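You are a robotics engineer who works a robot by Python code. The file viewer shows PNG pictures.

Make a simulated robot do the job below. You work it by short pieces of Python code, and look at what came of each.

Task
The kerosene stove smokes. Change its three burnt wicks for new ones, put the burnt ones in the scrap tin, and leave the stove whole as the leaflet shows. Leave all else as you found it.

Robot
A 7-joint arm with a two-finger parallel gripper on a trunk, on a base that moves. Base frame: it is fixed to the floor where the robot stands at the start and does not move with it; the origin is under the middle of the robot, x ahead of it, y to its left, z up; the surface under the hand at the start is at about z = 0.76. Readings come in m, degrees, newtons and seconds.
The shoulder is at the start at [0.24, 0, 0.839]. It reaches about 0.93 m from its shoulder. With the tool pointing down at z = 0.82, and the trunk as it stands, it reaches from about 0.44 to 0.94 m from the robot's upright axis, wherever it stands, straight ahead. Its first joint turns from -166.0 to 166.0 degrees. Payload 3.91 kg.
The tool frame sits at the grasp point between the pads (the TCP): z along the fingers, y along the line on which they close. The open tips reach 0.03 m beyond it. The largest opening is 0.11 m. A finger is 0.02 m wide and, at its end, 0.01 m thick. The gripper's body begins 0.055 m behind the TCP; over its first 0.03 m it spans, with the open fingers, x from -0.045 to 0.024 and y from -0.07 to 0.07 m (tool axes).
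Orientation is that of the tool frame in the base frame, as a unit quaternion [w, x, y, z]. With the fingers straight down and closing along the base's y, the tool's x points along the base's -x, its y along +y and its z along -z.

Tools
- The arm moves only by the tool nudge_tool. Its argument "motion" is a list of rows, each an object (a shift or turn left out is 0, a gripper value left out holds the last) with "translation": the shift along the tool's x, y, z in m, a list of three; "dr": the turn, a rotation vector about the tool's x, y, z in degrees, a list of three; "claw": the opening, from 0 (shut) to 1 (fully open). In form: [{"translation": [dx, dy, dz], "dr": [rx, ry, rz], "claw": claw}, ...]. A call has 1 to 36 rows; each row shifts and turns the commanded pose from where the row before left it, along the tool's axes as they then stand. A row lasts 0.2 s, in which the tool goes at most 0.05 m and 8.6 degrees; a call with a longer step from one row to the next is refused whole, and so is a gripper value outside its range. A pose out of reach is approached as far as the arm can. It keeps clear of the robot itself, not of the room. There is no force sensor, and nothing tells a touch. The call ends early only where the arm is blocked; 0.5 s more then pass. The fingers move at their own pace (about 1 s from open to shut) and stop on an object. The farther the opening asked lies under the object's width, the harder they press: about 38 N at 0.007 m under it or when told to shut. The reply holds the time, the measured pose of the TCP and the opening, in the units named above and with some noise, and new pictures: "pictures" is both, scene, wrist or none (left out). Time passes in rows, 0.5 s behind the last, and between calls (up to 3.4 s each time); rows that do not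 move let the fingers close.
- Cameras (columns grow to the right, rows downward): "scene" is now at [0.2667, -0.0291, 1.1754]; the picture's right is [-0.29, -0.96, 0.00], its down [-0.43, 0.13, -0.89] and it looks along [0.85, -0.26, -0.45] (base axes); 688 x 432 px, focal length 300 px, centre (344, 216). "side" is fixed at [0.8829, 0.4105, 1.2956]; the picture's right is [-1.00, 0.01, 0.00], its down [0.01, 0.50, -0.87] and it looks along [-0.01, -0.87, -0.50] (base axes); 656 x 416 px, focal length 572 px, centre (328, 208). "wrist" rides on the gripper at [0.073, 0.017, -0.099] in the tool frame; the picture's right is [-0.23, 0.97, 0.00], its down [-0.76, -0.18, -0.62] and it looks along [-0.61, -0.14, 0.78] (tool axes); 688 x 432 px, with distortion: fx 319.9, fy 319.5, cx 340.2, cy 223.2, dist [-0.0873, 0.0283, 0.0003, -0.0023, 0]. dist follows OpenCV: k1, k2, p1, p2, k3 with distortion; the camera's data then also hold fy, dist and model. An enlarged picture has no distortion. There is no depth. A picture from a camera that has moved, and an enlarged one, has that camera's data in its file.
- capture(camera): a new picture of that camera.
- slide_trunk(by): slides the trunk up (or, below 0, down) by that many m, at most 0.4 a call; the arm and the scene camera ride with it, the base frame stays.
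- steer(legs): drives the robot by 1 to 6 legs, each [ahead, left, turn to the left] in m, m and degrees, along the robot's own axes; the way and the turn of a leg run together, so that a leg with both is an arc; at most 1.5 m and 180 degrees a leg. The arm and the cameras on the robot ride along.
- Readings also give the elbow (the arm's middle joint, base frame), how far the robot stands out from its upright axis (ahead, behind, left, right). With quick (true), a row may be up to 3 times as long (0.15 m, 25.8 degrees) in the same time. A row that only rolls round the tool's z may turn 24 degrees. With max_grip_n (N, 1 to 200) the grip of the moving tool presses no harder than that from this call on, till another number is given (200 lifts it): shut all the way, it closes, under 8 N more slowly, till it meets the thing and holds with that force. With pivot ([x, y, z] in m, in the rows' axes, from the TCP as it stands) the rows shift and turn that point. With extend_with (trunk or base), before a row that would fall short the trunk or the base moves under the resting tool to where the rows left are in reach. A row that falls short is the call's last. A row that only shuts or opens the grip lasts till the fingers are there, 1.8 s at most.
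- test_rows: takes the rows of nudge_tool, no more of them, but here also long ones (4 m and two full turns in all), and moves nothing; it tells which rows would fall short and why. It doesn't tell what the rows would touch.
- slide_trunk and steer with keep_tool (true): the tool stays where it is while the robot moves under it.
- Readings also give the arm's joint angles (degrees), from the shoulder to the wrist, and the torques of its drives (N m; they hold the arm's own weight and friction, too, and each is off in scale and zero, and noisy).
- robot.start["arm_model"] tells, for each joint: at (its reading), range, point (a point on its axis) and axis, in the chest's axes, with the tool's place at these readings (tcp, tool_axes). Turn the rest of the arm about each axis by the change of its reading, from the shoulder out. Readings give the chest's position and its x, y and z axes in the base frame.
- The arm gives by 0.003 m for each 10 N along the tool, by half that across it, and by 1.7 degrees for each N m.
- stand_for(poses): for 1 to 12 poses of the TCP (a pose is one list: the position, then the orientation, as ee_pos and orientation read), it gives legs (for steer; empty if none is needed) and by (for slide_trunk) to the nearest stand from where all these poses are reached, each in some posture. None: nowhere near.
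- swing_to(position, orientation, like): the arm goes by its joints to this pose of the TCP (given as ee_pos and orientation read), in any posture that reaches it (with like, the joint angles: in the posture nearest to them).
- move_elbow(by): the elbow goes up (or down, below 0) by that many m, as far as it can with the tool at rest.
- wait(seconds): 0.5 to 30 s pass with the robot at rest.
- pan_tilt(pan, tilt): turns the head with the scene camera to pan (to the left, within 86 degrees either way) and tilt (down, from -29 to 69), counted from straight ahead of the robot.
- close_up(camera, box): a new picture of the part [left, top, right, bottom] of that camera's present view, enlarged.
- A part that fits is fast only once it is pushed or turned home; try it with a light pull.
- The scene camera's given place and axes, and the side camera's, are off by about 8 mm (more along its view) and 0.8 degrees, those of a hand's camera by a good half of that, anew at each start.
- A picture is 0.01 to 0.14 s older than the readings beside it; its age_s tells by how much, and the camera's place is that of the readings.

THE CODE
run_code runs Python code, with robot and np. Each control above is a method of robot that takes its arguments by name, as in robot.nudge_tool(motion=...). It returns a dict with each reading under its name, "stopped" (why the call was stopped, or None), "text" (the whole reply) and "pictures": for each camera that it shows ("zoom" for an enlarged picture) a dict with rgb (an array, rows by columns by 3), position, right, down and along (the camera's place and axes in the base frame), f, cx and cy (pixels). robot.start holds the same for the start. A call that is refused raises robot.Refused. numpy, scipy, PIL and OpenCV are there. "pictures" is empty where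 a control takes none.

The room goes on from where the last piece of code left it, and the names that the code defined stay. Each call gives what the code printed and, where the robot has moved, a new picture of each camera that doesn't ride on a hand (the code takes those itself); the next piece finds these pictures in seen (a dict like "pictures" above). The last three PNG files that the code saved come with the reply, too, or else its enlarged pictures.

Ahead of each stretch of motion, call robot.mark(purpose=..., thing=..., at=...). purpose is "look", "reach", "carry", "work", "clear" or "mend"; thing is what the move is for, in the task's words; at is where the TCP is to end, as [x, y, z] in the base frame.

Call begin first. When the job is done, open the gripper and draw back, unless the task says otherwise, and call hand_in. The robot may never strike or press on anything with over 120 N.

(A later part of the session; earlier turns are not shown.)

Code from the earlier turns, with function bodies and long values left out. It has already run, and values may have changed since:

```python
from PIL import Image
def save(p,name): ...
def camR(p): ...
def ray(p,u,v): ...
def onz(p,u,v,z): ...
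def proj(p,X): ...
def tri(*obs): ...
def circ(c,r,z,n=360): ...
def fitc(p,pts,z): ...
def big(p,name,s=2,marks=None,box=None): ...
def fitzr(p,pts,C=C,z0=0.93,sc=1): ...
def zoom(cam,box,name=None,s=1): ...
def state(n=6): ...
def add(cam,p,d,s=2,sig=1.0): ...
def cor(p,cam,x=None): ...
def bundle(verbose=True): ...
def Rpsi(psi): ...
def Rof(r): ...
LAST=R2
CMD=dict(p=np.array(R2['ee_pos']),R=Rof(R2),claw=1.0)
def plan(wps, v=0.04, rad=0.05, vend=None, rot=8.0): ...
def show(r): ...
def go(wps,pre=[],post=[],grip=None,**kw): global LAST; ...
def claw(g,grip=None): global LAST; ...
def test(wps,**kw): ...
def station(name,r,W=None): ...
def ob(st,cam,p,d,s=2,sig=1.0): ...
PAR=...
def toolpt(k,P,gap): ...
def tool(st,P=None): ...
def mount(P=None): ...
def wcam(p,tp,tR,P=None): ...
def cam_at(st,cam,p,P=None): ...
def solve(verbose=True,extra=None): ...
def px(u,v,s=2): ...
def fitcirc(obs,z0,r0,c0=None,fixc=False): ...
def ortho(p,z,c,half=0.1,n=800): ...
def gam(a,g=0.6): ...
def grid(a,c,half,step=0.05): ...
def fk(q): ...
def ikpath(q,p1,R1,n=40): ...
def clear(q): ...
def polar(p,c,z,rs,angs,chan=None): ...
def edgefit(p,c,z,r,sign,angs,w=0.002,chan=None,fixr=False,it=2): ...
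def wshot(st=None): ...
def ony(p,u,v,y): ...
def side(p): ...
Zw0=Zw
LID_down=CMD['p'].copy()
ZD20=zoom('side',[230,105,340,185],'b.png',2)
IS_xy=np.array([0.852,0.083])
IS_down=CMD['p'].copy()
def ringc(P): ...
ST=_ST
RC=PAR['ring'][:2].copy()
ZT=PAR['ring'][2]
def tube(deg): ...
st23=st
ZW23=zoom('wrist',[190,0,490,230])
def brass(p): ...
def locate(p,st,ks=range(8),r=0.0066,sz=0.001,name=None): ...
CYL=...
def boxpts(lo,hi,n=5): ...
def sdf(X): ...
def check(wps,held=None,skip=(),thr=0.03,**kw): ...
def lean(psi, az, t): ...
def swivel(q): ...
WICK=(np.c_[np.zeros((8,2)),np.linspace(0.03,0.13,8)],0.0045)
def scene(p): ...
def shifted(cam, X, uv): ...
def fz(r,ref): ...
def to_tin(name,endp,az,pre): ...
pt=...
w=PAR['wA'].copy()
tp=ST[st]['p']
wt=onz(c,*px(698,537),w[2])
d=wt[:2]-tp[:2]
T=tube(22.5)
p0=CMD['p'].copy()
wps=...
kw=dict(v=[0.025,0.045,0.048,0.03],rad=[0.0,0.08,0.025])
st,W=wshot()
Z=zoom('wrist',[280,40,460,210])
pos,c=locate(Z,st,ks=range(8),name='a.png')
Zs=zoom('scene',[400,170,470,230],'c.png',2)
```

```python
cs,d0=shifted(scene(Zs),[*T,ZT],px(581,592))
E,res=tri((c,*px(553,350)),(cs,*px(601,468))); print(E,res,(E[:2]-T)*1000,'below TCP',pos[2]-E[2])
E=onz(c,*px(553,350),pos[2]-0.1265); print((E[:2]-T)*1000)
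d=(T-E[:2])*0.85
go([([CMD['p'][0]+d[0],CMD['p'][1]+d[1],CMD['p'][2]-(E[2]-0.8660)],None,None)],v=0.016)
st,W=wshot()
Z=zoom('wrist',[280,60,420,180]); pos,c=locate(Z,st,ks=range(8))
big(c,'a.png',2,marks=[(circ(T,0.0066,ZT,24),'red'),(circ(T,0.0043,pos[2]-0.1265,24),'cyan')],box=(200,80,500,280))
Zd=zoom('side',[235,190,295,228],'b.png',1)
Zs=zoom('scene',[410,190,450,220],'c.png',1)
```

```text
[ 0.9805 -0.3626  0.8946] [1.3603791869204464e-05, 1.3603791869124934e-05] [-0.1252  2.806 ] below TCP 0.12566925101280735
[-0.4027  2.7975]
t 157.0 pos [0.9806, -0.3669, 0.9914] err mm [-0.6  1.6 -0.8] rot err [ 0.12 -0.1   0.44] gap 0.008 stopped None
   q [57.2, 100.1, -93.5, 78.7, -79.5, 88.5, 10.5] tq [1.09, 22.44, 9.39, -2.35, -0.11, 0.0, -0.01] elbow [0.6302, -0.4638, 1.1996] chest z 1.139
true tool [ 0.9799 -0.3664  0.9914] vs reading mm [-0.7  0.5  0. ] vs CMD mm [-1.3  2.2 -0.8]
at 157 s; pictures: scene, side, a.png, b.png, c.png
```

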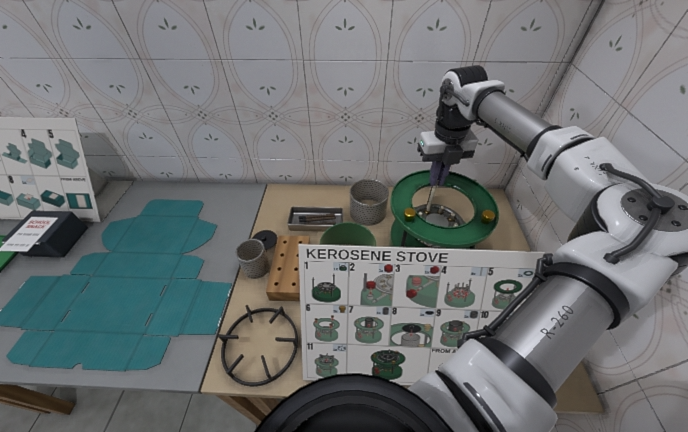

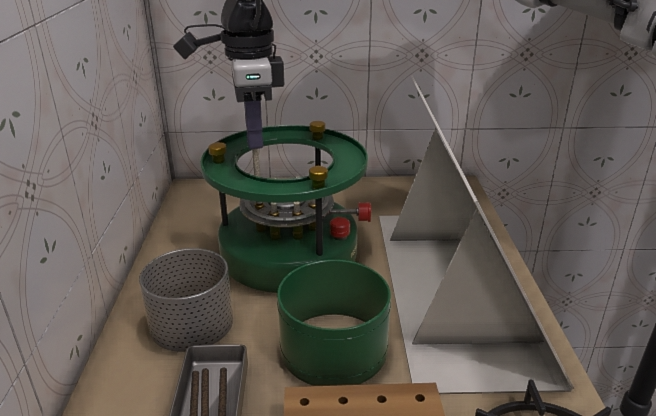

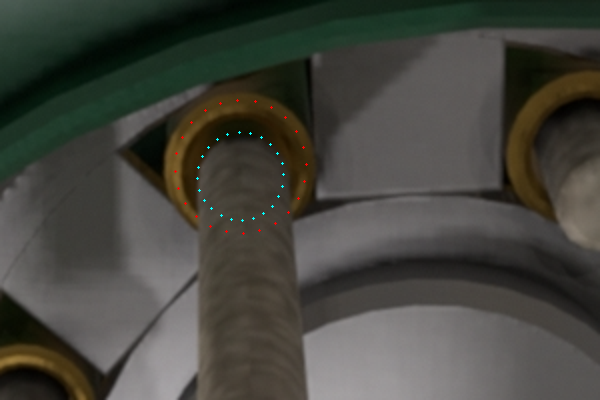

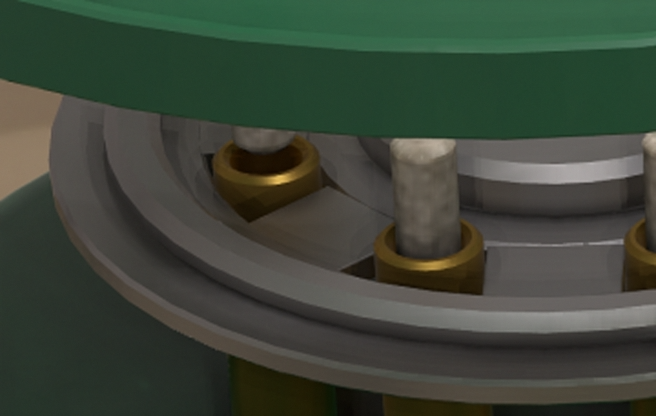

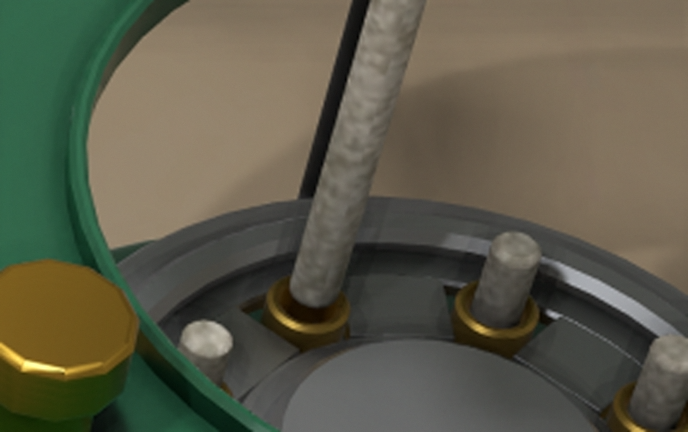

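```python
robot.mark(purpose='work',thing='third new wick, pushed home in its tube',at=[T[0],T[1],0.896])
ref3=np.array(LAST['joint torques']); p0=CMD['p'].copy()
r=go([(p0+[0,0,-0.01],None,None)],v=0.005); f=fz(r,ref3); print('force',f)
assert f>-4
r=go([([p0[0]+0.0003,p0[1]+0.0008,0.907],None,None),([p0[0]+0.0003,p0[1]+0.0008,0.8938],None,None)],v=[0.02,0.005],rad=0.0); print('press',fz(r,np.array([0.4,23.0,9.3,0,0,0,0])),clear(r['joint angles']))
robot.mark(purpose='clear',thing='third new wick',at=[T[0],T[1],1.0])
go([(CMD['p']+[0,0,0.002],None,None)])
claw(0.18)
p0=CMD['p'].copy()
robot.mark(purpose='reach',thing='inner perforated sleeve',at=[IS_xy[0],IS_xy[1],0.844])
go([([p0[0],p0[1],0.97],None,None),([0.955,-0.345,1.03],-150,0.78)],v=[0.03,0.04],rad=0.03)
st,W=wshot()
Z=zoom('wrist',[220,40,520,240]); pos,c=locate(Z,st,ks=range(8))
big(c,'a.png',2,marks=[(circ(tube(22.5+45*k),0.0043,0.8773,16),'red') for k in range(8)])
Zd=zoom('side',[235,165,335,228],'b.png',2)
```

```text
t 157.9 pos [0.9803, -0.3682, 0.9805] err mm [-0.9  0.3 -1.7] rot err [ 0.35 -0.08  0.44] gap 0.008 stopped None
   q [57.3, 99.3, -94.1, 78.7, -79.9, 87.7, 10.4] tq [1.35, 22.88, 9.27, -2.67, -0.45, 0.1, -0.02] elbow [0.6294, -0.4616, 1.1945] chest z 1.1391
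force 0.5
t 159.7 pos [0.9823, -0.367, 0.8962] err mm [0.8 0.7 2.4] rot err [ 0.01 -0.11  0.33] gap 0.008 stopped None
   q [56.6, 93.1, -99.4, 79.1, -85.1, 81.2, 11.3] tq [-0.25, 21.15, 7.91, -0.93, -0.15, -0.14, 0.05] elbow [0.6332, -0.4648, 1.1521] chest z 1.1391
press -3.8 (np.float64(0.109), array([ 0.6386, -0.4631,  1.1527]))
t 160.1 pos [0.9824, -0.3669, 0.8963] err mm [0.9 0.8 0.5] rot err [ 0.01 -0.11  0.33] gap 0.008 stopped None
   q [56.6, 93.2, -99.4, 79.1, -85.1, 81.2, 11.3] tq [0.45, 23.74, 9.11, -0.19, 0.23, 0.27, 0.05] elbow [0.6332, -0.4648, 1.1521] chest z 1.139
t 160.9 pos [0.9823, -0.3669, 0.8962] err mm [0.8 0.8 0.4] rot err [ 0.01 -0.11  0.33] gap 0.0197 stopped None
   q [56.6, 93.2, -99.4, 79.1, -85.1, 81.3, 11.3] tq [0.22, 23.14, 9.38, -0.97, 0.03, 0.1, 0.0] elbow [0.6332, -0.4648, 1.1521] chest z 1.139
t 162.7 pos [0.9542, -0.3438, 1.0298] err mm [-0.8  1.2 -0.2] rot err [-0.16 -0.28  0.49] gap 0.0854 stopped None
   q [60.2, 102.3, -88.7, 86.2, -78.1, 91.8, -4.2] tq [-0.16, 20.97, 9.19, -2.52, 0.17, 0.15, 0.07] elbow [0.6154, -0.4732, 1.216] chest z 1.1388
true tool [ 0.9533 -0.3436  1.0314] vs reading mm [-0.9  0.2  1.6] vs CMD mm [-1.7  1.4  1.4]
at 163 s; pictures: scene, side, a.png, b.png
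```

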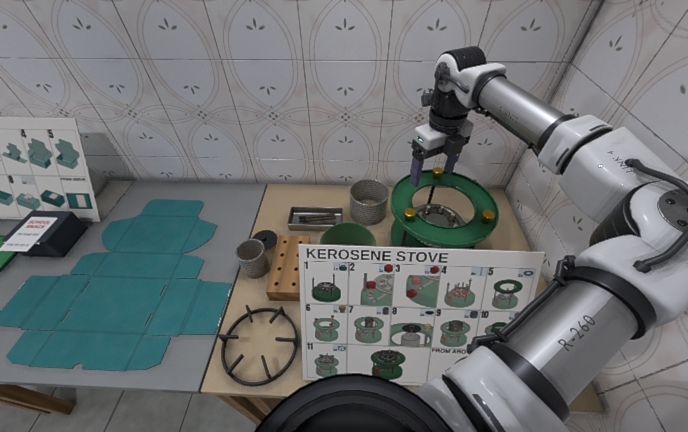

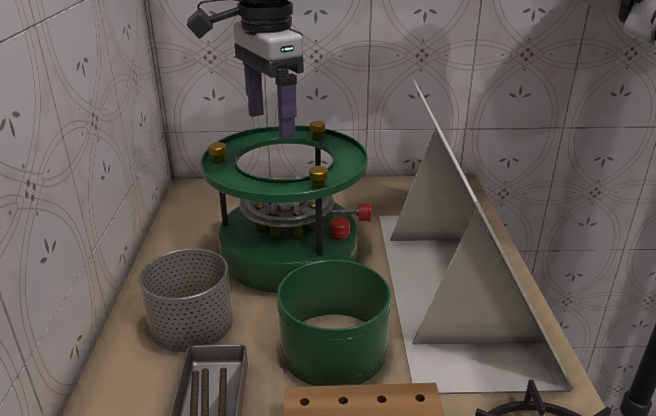

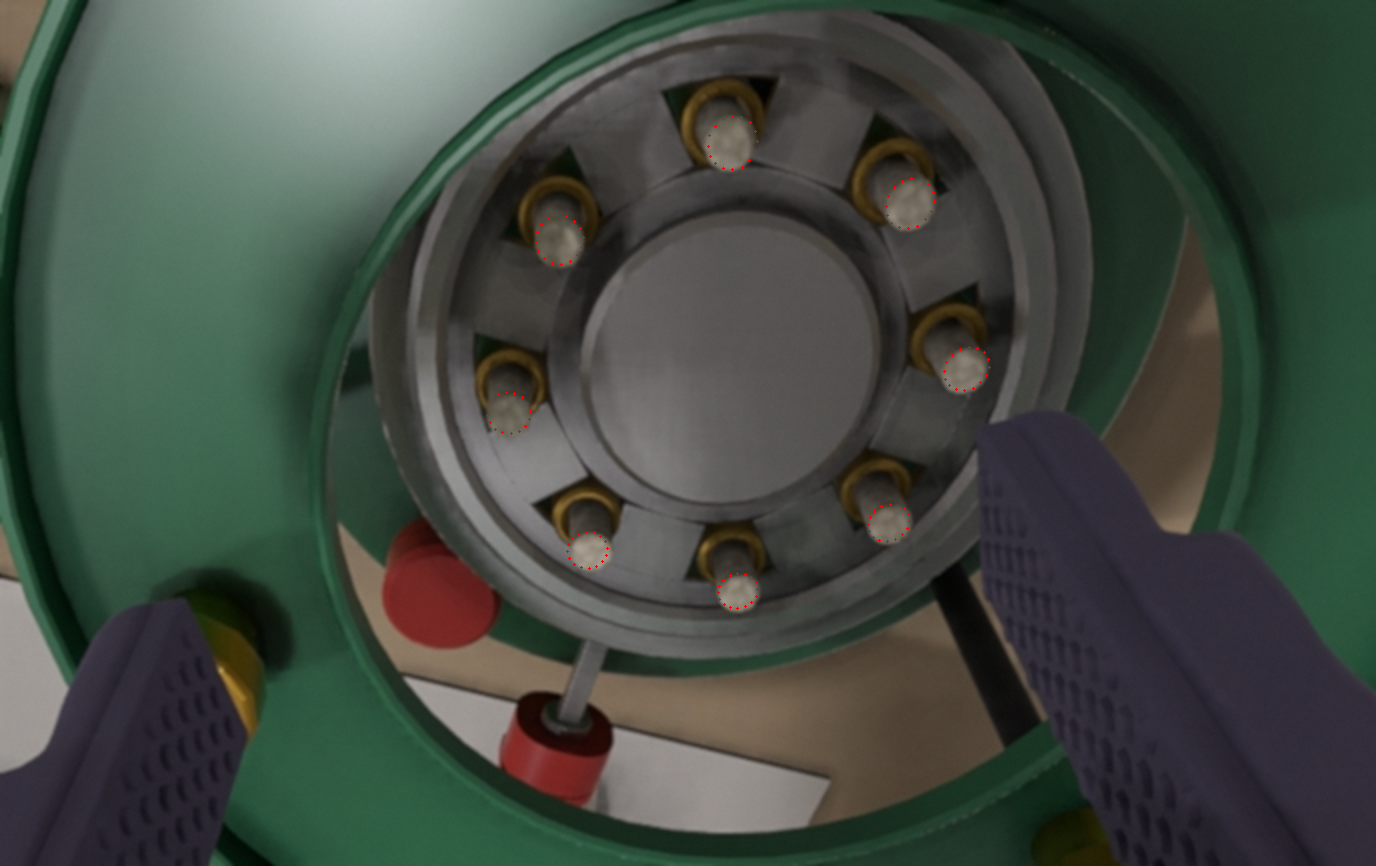

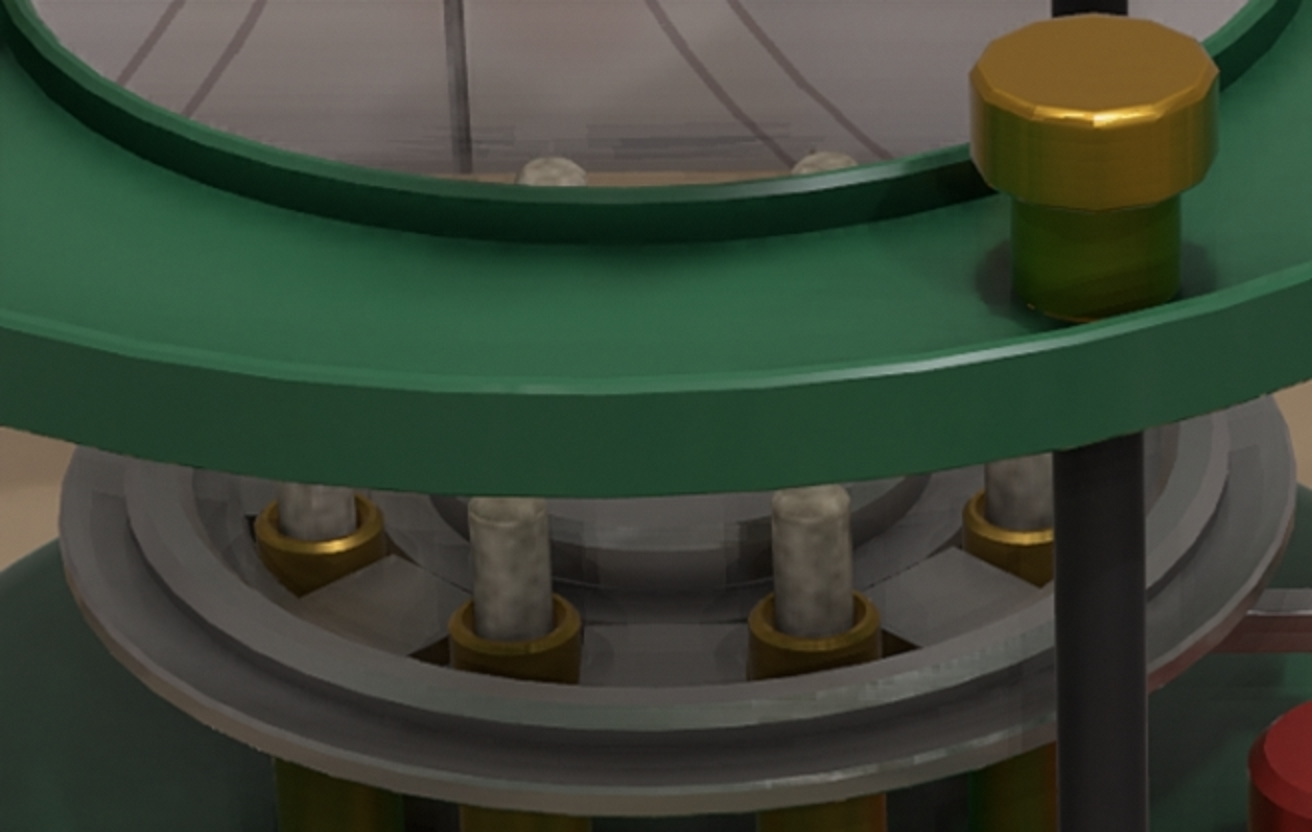

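```python
wps=[([0.90,-0.12,1.0],-115,None),([IS_down[0],IS_down[1],0.97],-90,None),([IS_down[0],IS_down[1],0.888],None,None)]
kw=dict(v=[0.048,0.048,0.035],rad=[0.1,0.035])
check(wps+[(IS_down,None,None)],skip=[('fing','isleeve')],thr=0.05,v=0.045,rad=0.03)
r=robot.move_elbow(by=0.06); LAST=r; show(r)
go(wps,**kw)
print(clear(LAST['joint angles']),swivel(LAST['joint angles']))
st,W=wshot(); Z=zoom('wrist',[200,30,500,250]); c=cam_at(st,'wrist',Z); tp=ST[st]['p']
e=edgefit(c,tp[:2],0.7605+0.0815,0.0315,1,np.arange(-180,180,3),w=0.004,it=3); print(e,(e[0]-tp[:2])*1000)
big(c,'a.png',2,marks=[(circ(e[0],e[1],0.842,48),'red'),(circ(tp,0.0343,0.842,48),'cyan')])
```

```text
14 rows; end q [  18.   89. -102.   99.  -93.   78.   -9.] {('fing', 'plate'): (0.046, 3), ('fing', 'N120'): (0.044, 0), ('fing', 'lid'): (0.029, 13), ('fing', 'block'): (0.04, 13), ('arm', 'leaftop'): (0.043, 13), ('elbow', 'leaftop'): (0.041, 13)}
every row is in reach
t 163.8 pos [0.9546, -0.3433, 1.0296] err mm [-0.4  1.7 -0.4] rot err [-0.19 -0.17  0.38] gap 0.0854 stopped None
   q [59.0, 113.8, -101.9, 86.3, -65.4, 80.5, -7.7] tq [0.3, 20.83, 9.28, -4.59, -0.05, 0.05, 0.0] elbow [0.6131, -0.4513, 1.2797] chest z 1.1386
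t 166.9 pos [0.8499, 0.0856, 0.8861] err mm [-2.1  2.6 -1.9] rot err [ 0.   -0.16  0.32] gap 0.0854 stopped None
   q [16.6, 98.6, -104.3, 100.1, -84.0, 74.6, -8.8] tq [0.01, 19.62, 9.3, -1.09, -0.11, -0.01, 0.04] elbow [0.7628, -0.2545, 1.1859] chest z 1.1375
(np.float64(0.131), array([ 0.763 , -0.2507,  1.1842])) 15.8
(array([0.8496, 0.0857]), 0.03117, np.float64(0.2), 120) [-0.288   0.1487]
at 167 s; pictures: scene, side, a.png
```

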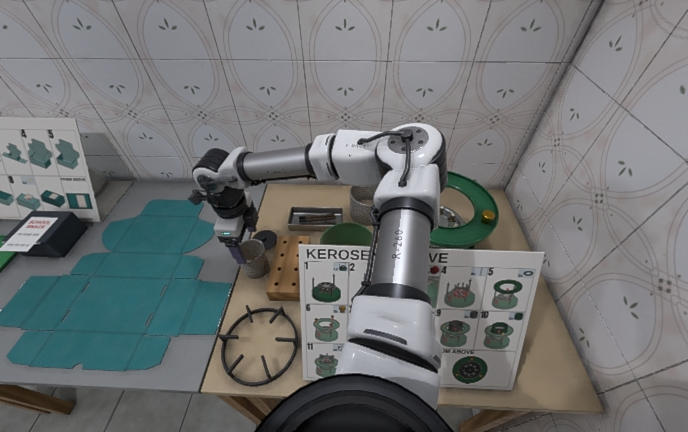

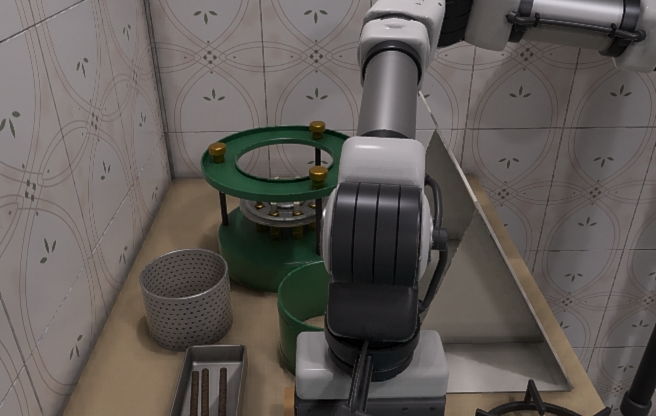

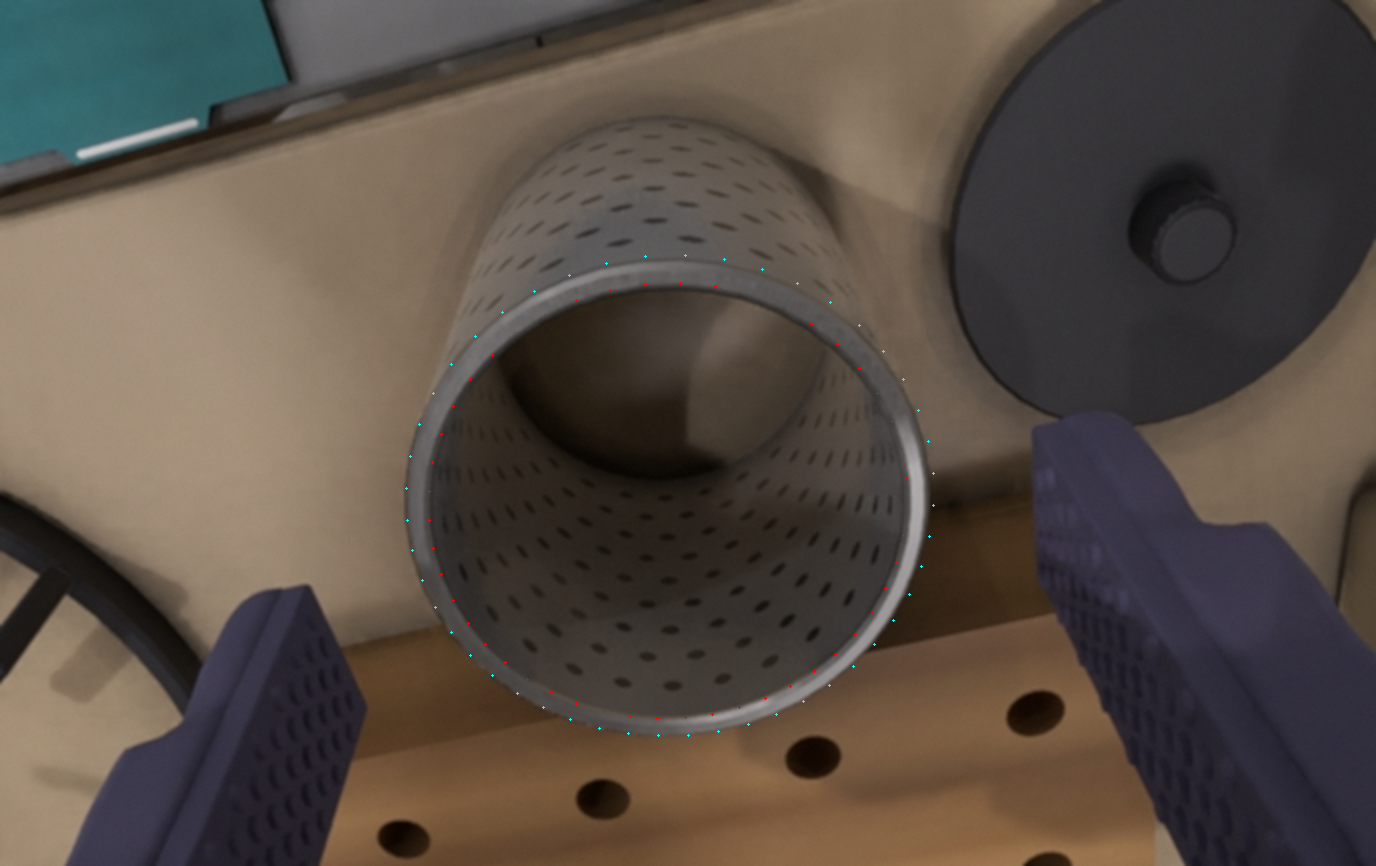

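```python
go([([CMD['p'][0]-0.0003,CMD['p'][1],IS_down[2]],None,0.72)],v=0.02)
claw(0.0,grip=25)
robot.mark(purpose='carry',thing='inner perforated sleeve, onto its seat in the stove',at=[RC[0],RC[1],0.943])
p0=CMD['p'].copy()
SLV=(np.vstack([circ([0,0],0.0343,z,16) for z in (0.003,0.045,0.084)]),0)
wps=[(p0+[0,0,0.06],None,None),([0.865,0.02,1.05],None,None),([RC[0]+0.0005,RC[1]-0.0015,1.085],None,None),([RC[0]+0.0005,RC[1]-0.0015,0.975],None,None)]
kw=dict(v=[0.03,0.045,0.048,0.03],rad=[0.01,0.08,0.03])
CYL.pop('isleeve')
check(wps,held=SLV,skip=[('held','table'),('held','plate'),('fing','plate')],**kw)
go(wps,**kw)
st,W=wshot()
Z=zoom('wrist',[190,0,490,290]); pos,c=locate(Z,st,ks=[0,1,2,3,7],name='a.png'); ZI=Z
Zd=zoom('side',[235,125,335,228],'b.png',2)
```

```text
t 168.1 pos [0.8495, 0.0849, 0.8437] err mm [-2.2  1.9 -0.6] rot err [ 0.   -0.16  0.32] gap 0.0793 stopped None
   q [15.6, 95.3, -107.9, 99.0, -87.6, 71.6, -8.4] tq [0.28, 20.17, 9.34, -0.42, -0.03, 0.07, 0.01] elbow [0.763, -0.2452, 1.1644] chest z 1.1375
t 169.1 pos [0.8501, 0.0837, 0.8436] err mm [-1.6  0.7 -0.7] rot err [ 0.   -0.16  0.32] gap 0.0685 stopped None
   q [15.7, 95.3, -107.9, 99.0, -87.6, 71.6, -8.4] tq [0.7, 19.84, 9.48, -0.67, 0.15, 0.05, 0.02] elbow [0.764, -0.2504, 1.1595] chest z 1.1375
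19 rows; end q [ 65.  99. -93.  88. -81.  87. -68.] {('held', 'lid'): (0.017, 0), ('held', 'block'): (0.015, 1)}
every row is in reach
t 173.3 pos [0.9399, -0.3833, 0.9735] err mm [ 0.3  1.  -1.5] rot err [ 0.   -0.16  0.32] gap 0.0684 stopped None
   q [64.7, 98.7, -93.0, 88.1, -81.4, 87.3, -67.5] tq [-0.08, 22.36, 10.15, -0.82, 0.08, -0.01, 0.03] elbow [0.5921, -0.4901, 1.1893] chest z 1.1375
true tool [ 0.9392 -0.3834  0.9752] vs reading mm [-0.7 -0.1  1.7] vs CMD mm [-0.4  0.9  0.2]
at 173 s; pictures: scene, side, a.png, b.png
```

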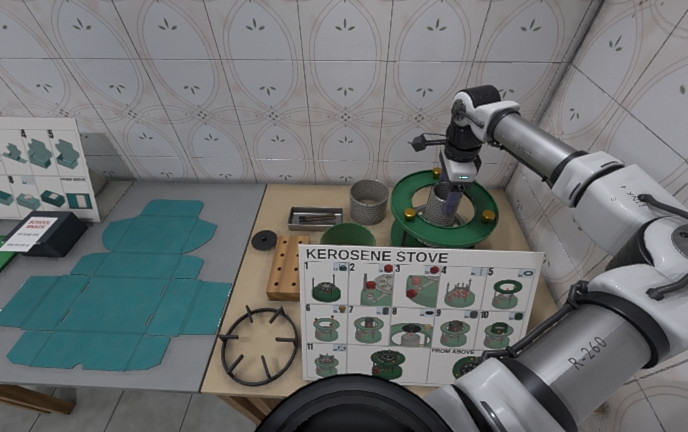

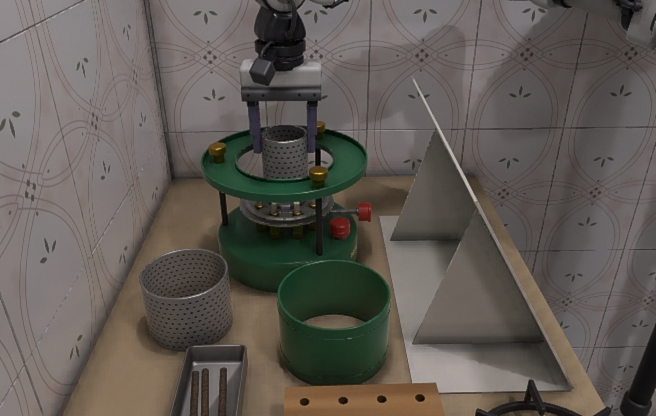

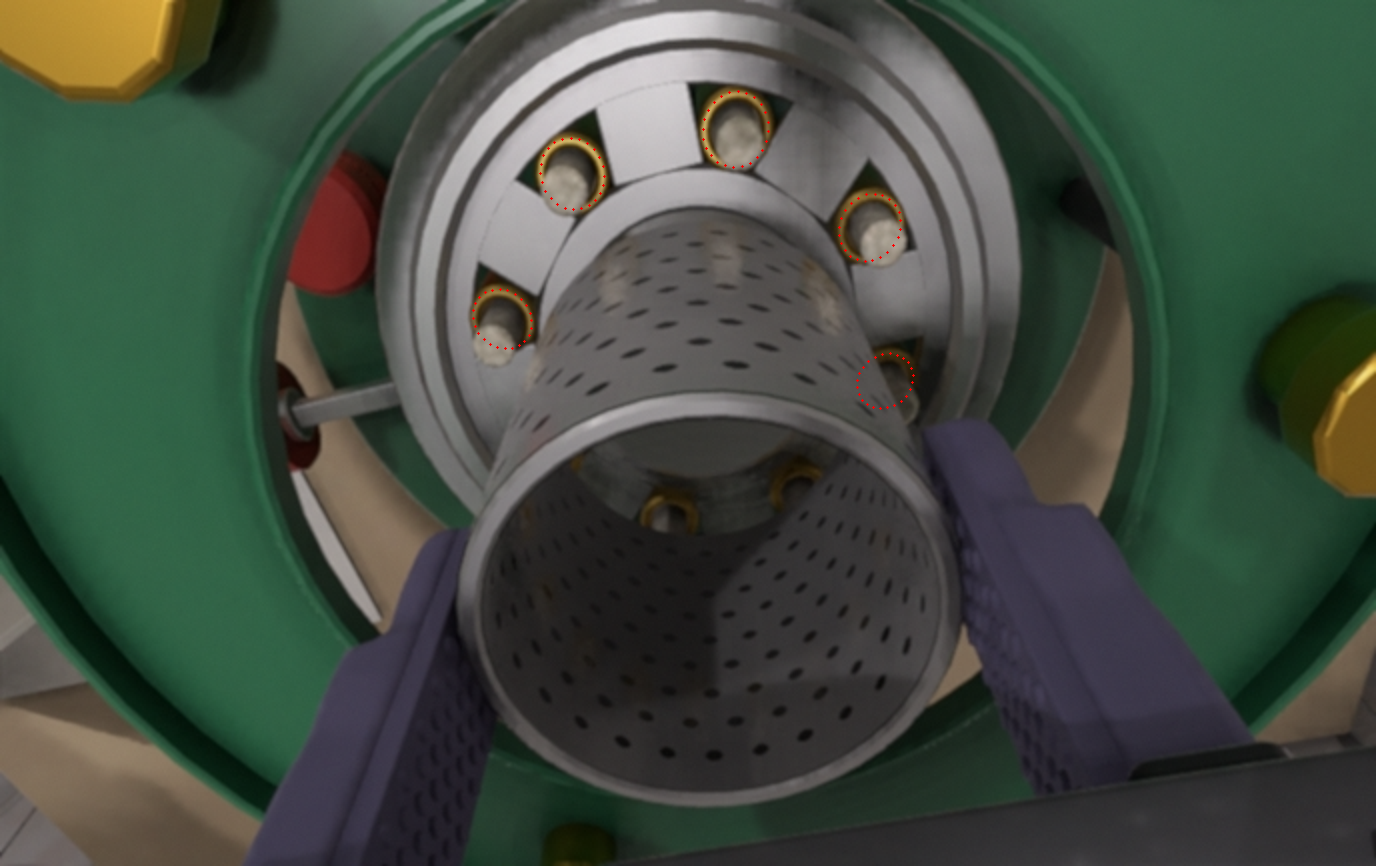

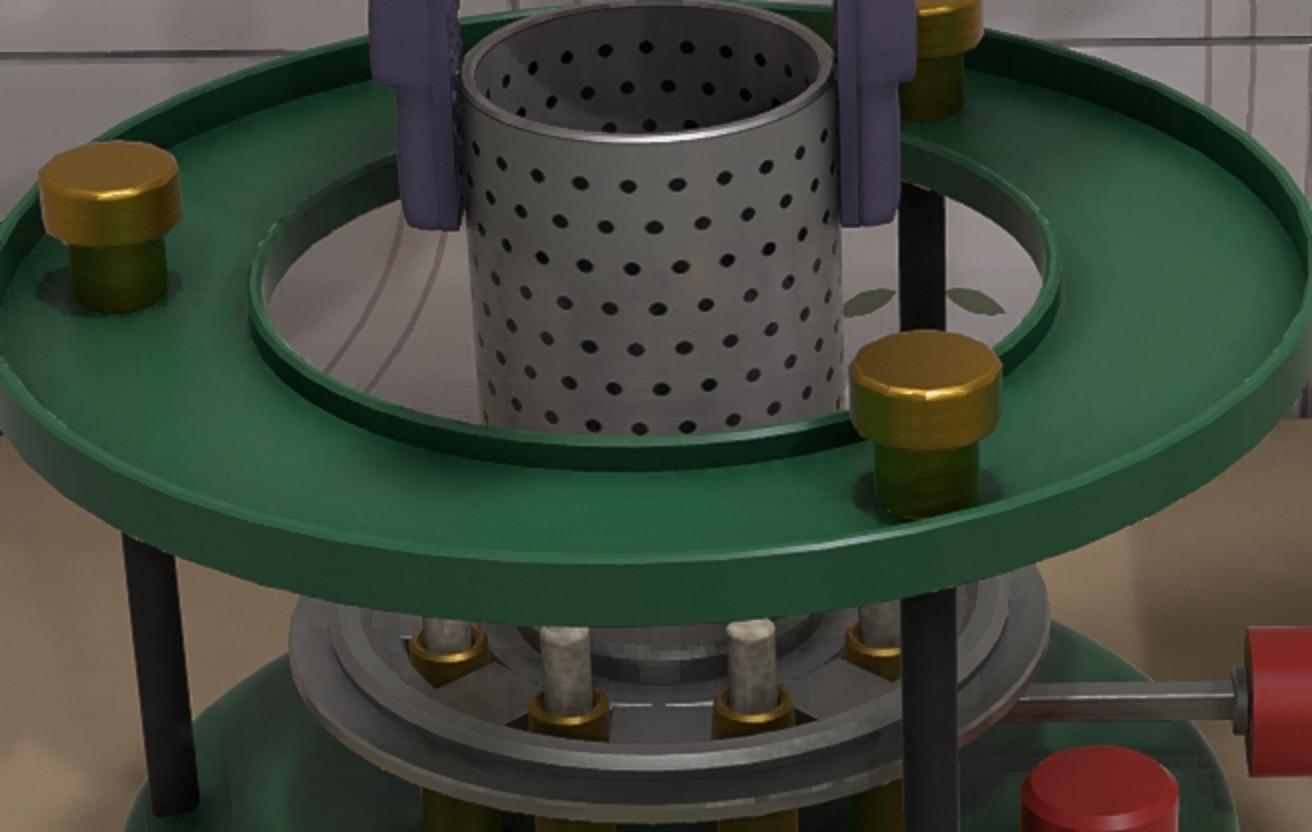

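```python
zb=pos[2]-0.0833
e1=edgefit(c,RC,zb,0.0313,-1,np.arange(-130,-50,2),w=0.003,fixr=True); print('far inner bottom',e1,(e1[0]-RC)*1000)
print('near outer bottom',(onz(c,*px(700,208),zb)[:2]-RC)*1000, np.linalg.norm(onz(c,*px(700,208),zb)[:2]-RC), 'far inner',np.linalg.norm(onz(c,*px(700,535),zb)[:2]-RC))
e2=edgefit(c,RC,zb+0.0815,0.0313,1,np.arange(-180,180,3),w=0.003); print('top',e2,(e2[0]-RC)*1000)
big(c,'a.png',2,marks=[(circ(RC,0.0343,zb,72),'red'),(circ(RC,0.0313,zb,72),'cyan'),(circ(RC,0.0343,zb+0.0815,72),'yellow')])
# boss size from the earlier open view
cb=wcam(ZW23,np.array([0.9559,-0.4222,0.9653]),ST[st23]['R'])
for z in (0.859,0.864): print(z,edgefit(cb,RC,z,0.0295,-1,np.arange(-160,-20,3),w=0.002),edgefit(cb,RC,z,0.030,1,np.arange(20,160,3),w=0.002))
```

```text
far inner bottom (array([ 0.939 , -0.3831]), 0.0313, np.float64(0.3), 40) [-0.0937 -0.2893]
near outer bottom [ 7.8376 35.4484] 0.0363044533936585 far inner 0.03158894984821981
top (array([ 0.9394, -0.3824]), 0.03109, np.float64(0.07), 120) [0.2486 0.4662]
0.859 (array([ 0.9376, -0.3842]), 0.02976, np.float64(0.04), 47) (array([ 0.9383, -0.384 ]), 0.03152, np.float64(0.05), 47)
0.864 (array([ 0.9385, -0.3833]), 0.02903, np.float64(0.04), 47) (array([ 0.9392, -0.3831]), 0.03075, np.float64(0.05), 47)
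at 173 s; pictures: a.png
```

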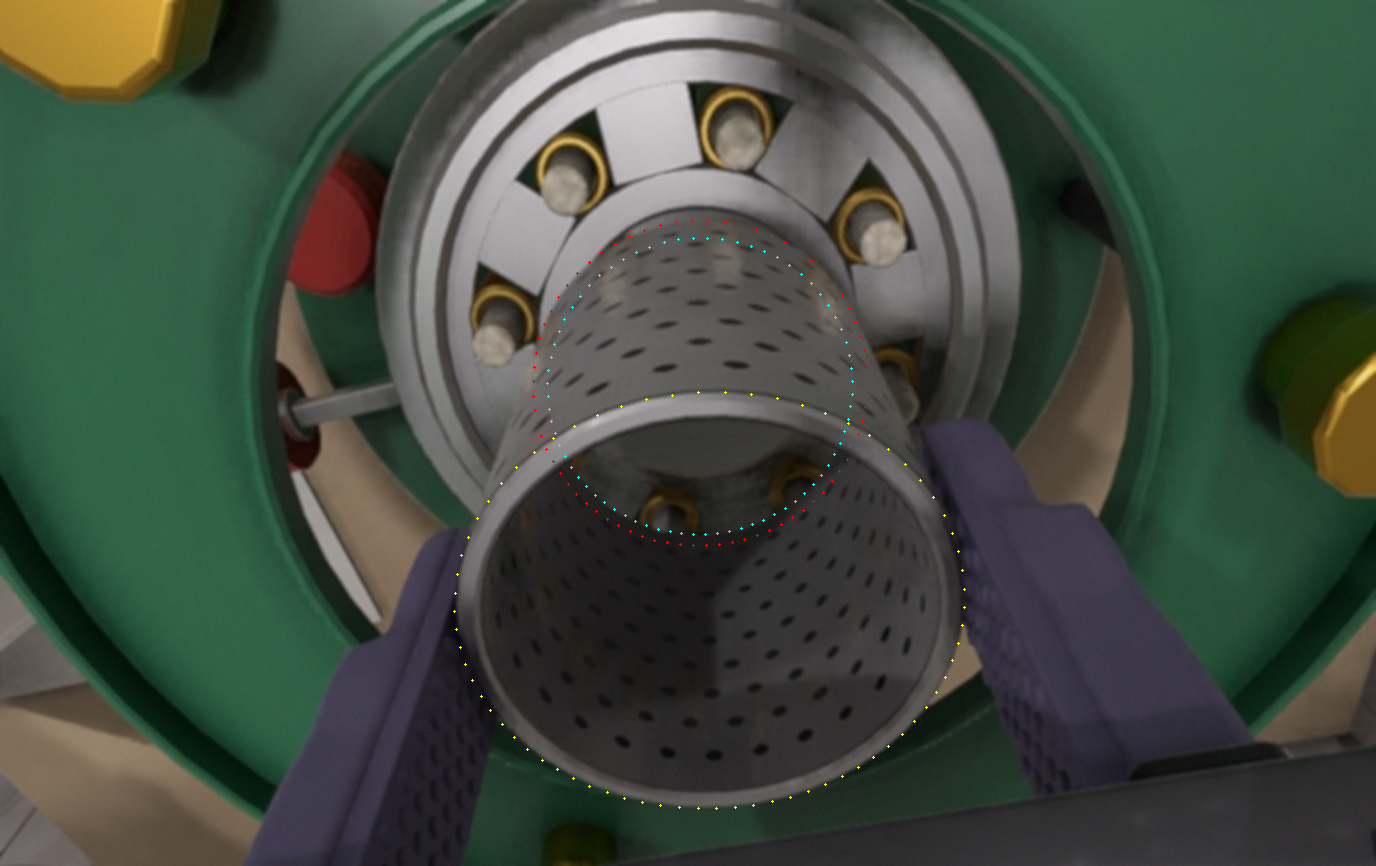

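```python
ref4=np.array(LAST['joint torques']); p0=CMD['p'].copy()
r=go([([p0[0],p0[1],0.953],None,None),([p0[0],p0[1],0.9405],None,None)],v=[0.012,0.005],rad=0); print('force',fz(r,ref4))
st,W=wshot()
Z=zoom('wrist',[190,0,490,290]); pos,c=locate(Z,st,ks=[0,1,2,3],name='a.png')
Zd=zoom('side',[230,105,340,185]); 
Zd2=zoom('side',[232,185,342,245])
Image.fromarray(np.vstack([np.hstack([ZD20['rgb'],Zd['rgb']]),np.hstack([Zw0['rgb'],Zd2['rgb']])])).save('b.png')
```

```text
t 174.9 pos [0.9391, -0.3835, 0.9429] err mm [-0.5  0.8  2.4] rot err [ 0.   -0.16  0.32] gap 0.0684 stopped None
   q [64.6, 96.4, -95.2, 88.5, -83.6, 84.9, -67.2] tq [0.9, 19.58, 7.5, -0.07, 0.26, 0.1, -0.02] elbow [0.5951, -0.4917, 1.1784] chest z 1.1376
force -6.9
true tool [ 0.9393 -0.3829  0.9441] vs reading mm [0.2 0.6 1.2] vs CMD mm [-0.3  1.4  3.6]
at 175 s; pictures: scene, side, a.png, b.png
```

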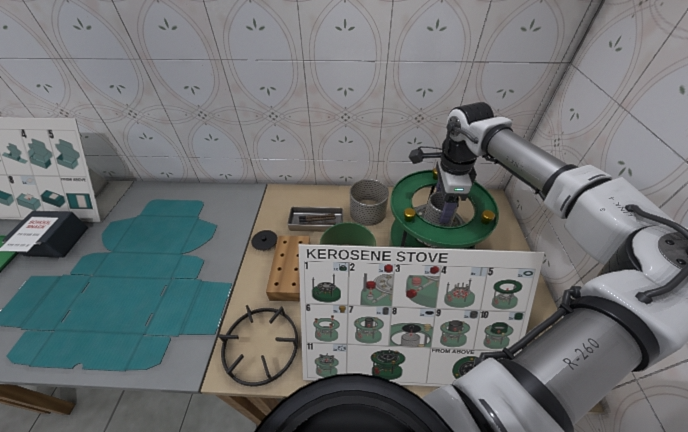

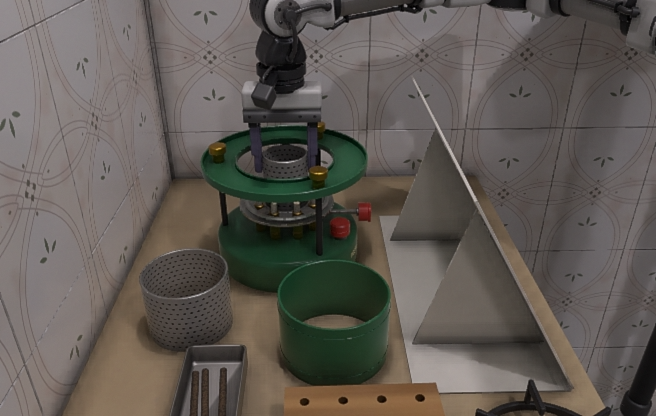

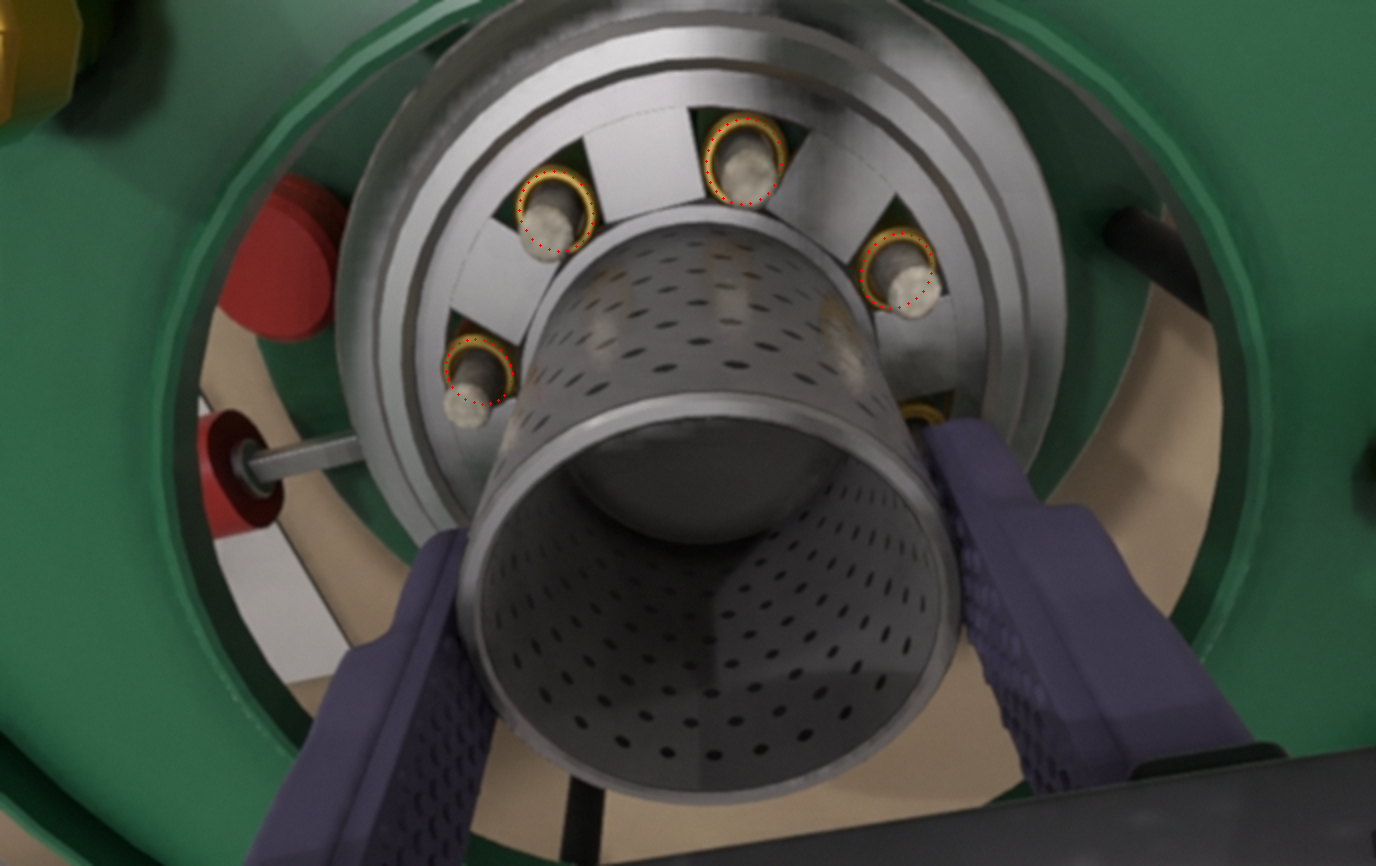

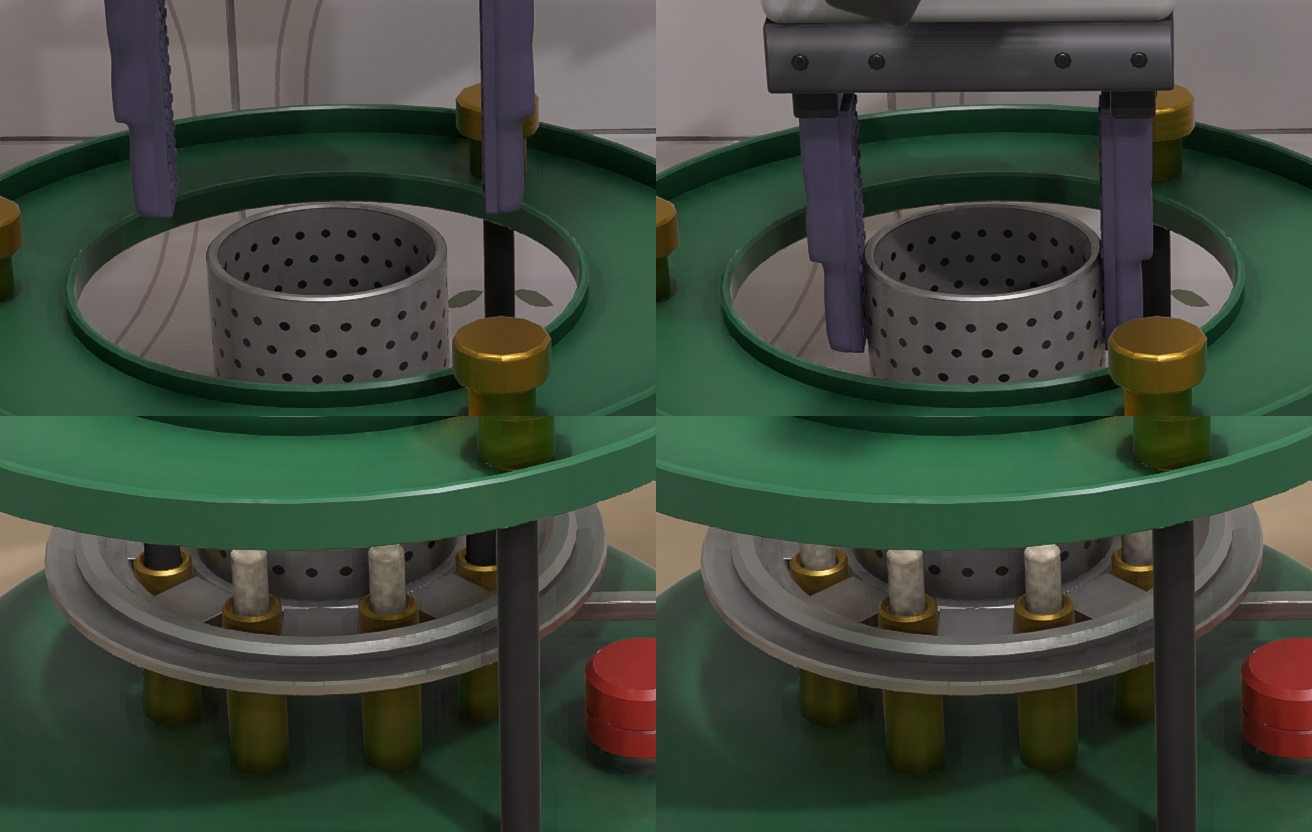

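```python
robot.mark(purpose='clear',thing='inner perforated sleeve',at=[RC[0],RC[1],1.0])
claw(0.76)
robot.mark(purpose='reach',thing='lid of the inner sleeve',at=LID_down.round(3).tolist())
p0=CMD['p'].copy()
wps=[([p0[0],p0[1],0.985],None,None),([0.94,-0.33,1.015],None,None),([0.94,-0.12,1.0],None,0.27),([0.94,0.083,0.94],None,None),([0.94,0.083,0.875],None,None)]
kw=dict(v=[0.03,0.04,0.048,0.048,0.035],rad=[0.012,0.03,0.1,0.05])
check(wps,skip=[('fing','plate')],thr=0.04,**kw)
go(wps,**kw)
print(clear(LAST['joint angles']),swivel(LAST['joint angles']))
r=robot.move_elbow(by=0.05); LAST=r; show(r)
go([([0.94,0.083,0.83],None,None)],v=0.025)
print(clear(LAST['joint angles']),swivel(LAST['joint angles']))
st,W=wshot(); Z=zoom('wrist',[230,60,470,230]); c=cam_at(st,'wrist',Z); tp=ST[st]['p']
e=edgefit(c,tp[:2],0.7605+0.0078,0.0362,1,np.arange(0,180,3),w=0.004,it=3); print(e,(e[0]-tp[:2])*1000)
big(c,'a.png',2,marks=[(circ(e[0],e[1],0.7683,48),'red'),(circ(tp,0.007,0.7605+0.0215,24),'cyan')])
```

```text
t 175.7 pos [0.9388, -0.3827, 0.9412] err mm [-0.8  1.6  0.7] rot err [ 0.   -0.16  0.32] gap 0.0835 stopped None
   q [64.6, 96.3, -95.3, 88.5, -83.7, 84.7, -67.1] tq [0.91, 21.91, 9.51, -0.71, -0.03, 0.01, 0.01] elbow [0.5952, -0.4911, 1.1725] chest z 1.1374
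15 rows; end q [  13.   92. -102.   80.  -86.   79.  -23.] {('fing', 'N0'): (0.028, 1), ('fing', 'N120'): (0.03, 3)}
every row is in reach
t 179.2 pos [0.9364, 0.085, 0.8735] err mm [-3.6  2.  -1.5] rot err [-0.16 -0.    0.32] gap 0.0296 stopped None
   q [12.5, 92.7, -102.1, 81.0, -85.5, 78.6, -22.7] tq [0.53, 23.48, 9.41, -0.62, -0.13, 0.0, 0.04] elbow [0.7704, -0.2272, 1.1484] chest z 1.1375
(np.float64(0.12), array([ 0.7696, -0.2256,  1.1485])) 11.0
t 180.2 pos [0.9369, 0.0849, 0.8735] err mm [-3.1  1.9 -1.5] rot err [-0.08 -0.08  0.32] gap 0.0296 stopped None
   q [9.9, 100.5, -112.6, 80.9, -75.4, 69.9, -24.2] tq [0.6, 23.4, 9.13, -2.23, 0.0, 0.15, -0.03] elbow [0.7695, -0.2107, 1.1951] chest z 1.1403
t 181.2 pos [0.9361, 0.0853, 0.8298] err mm [-3.9  2.3 -0.2] rot err [-0.16 -0.    0.32] gap 0.0296 stopped None
   q [8.6, 96.6, -115.1, 79.0, -78.0, 67.1, -24.0] tq [0.41, 23.91, 8.29, -1.91, -0.09, 0.04, 0.07] elbow [0.7692, -0.2037, 1.1671] chest z 1.1403
(np.float64(0.13), array([ 0.7708, -0.2036,  1.1655])) 23.9
(array([0.9386, 0.0828]), 0.03833, np.float64(0.12), 60) [ 2.5324 -2.5436]
at 181 s; pictures: scene, side, a.png
```

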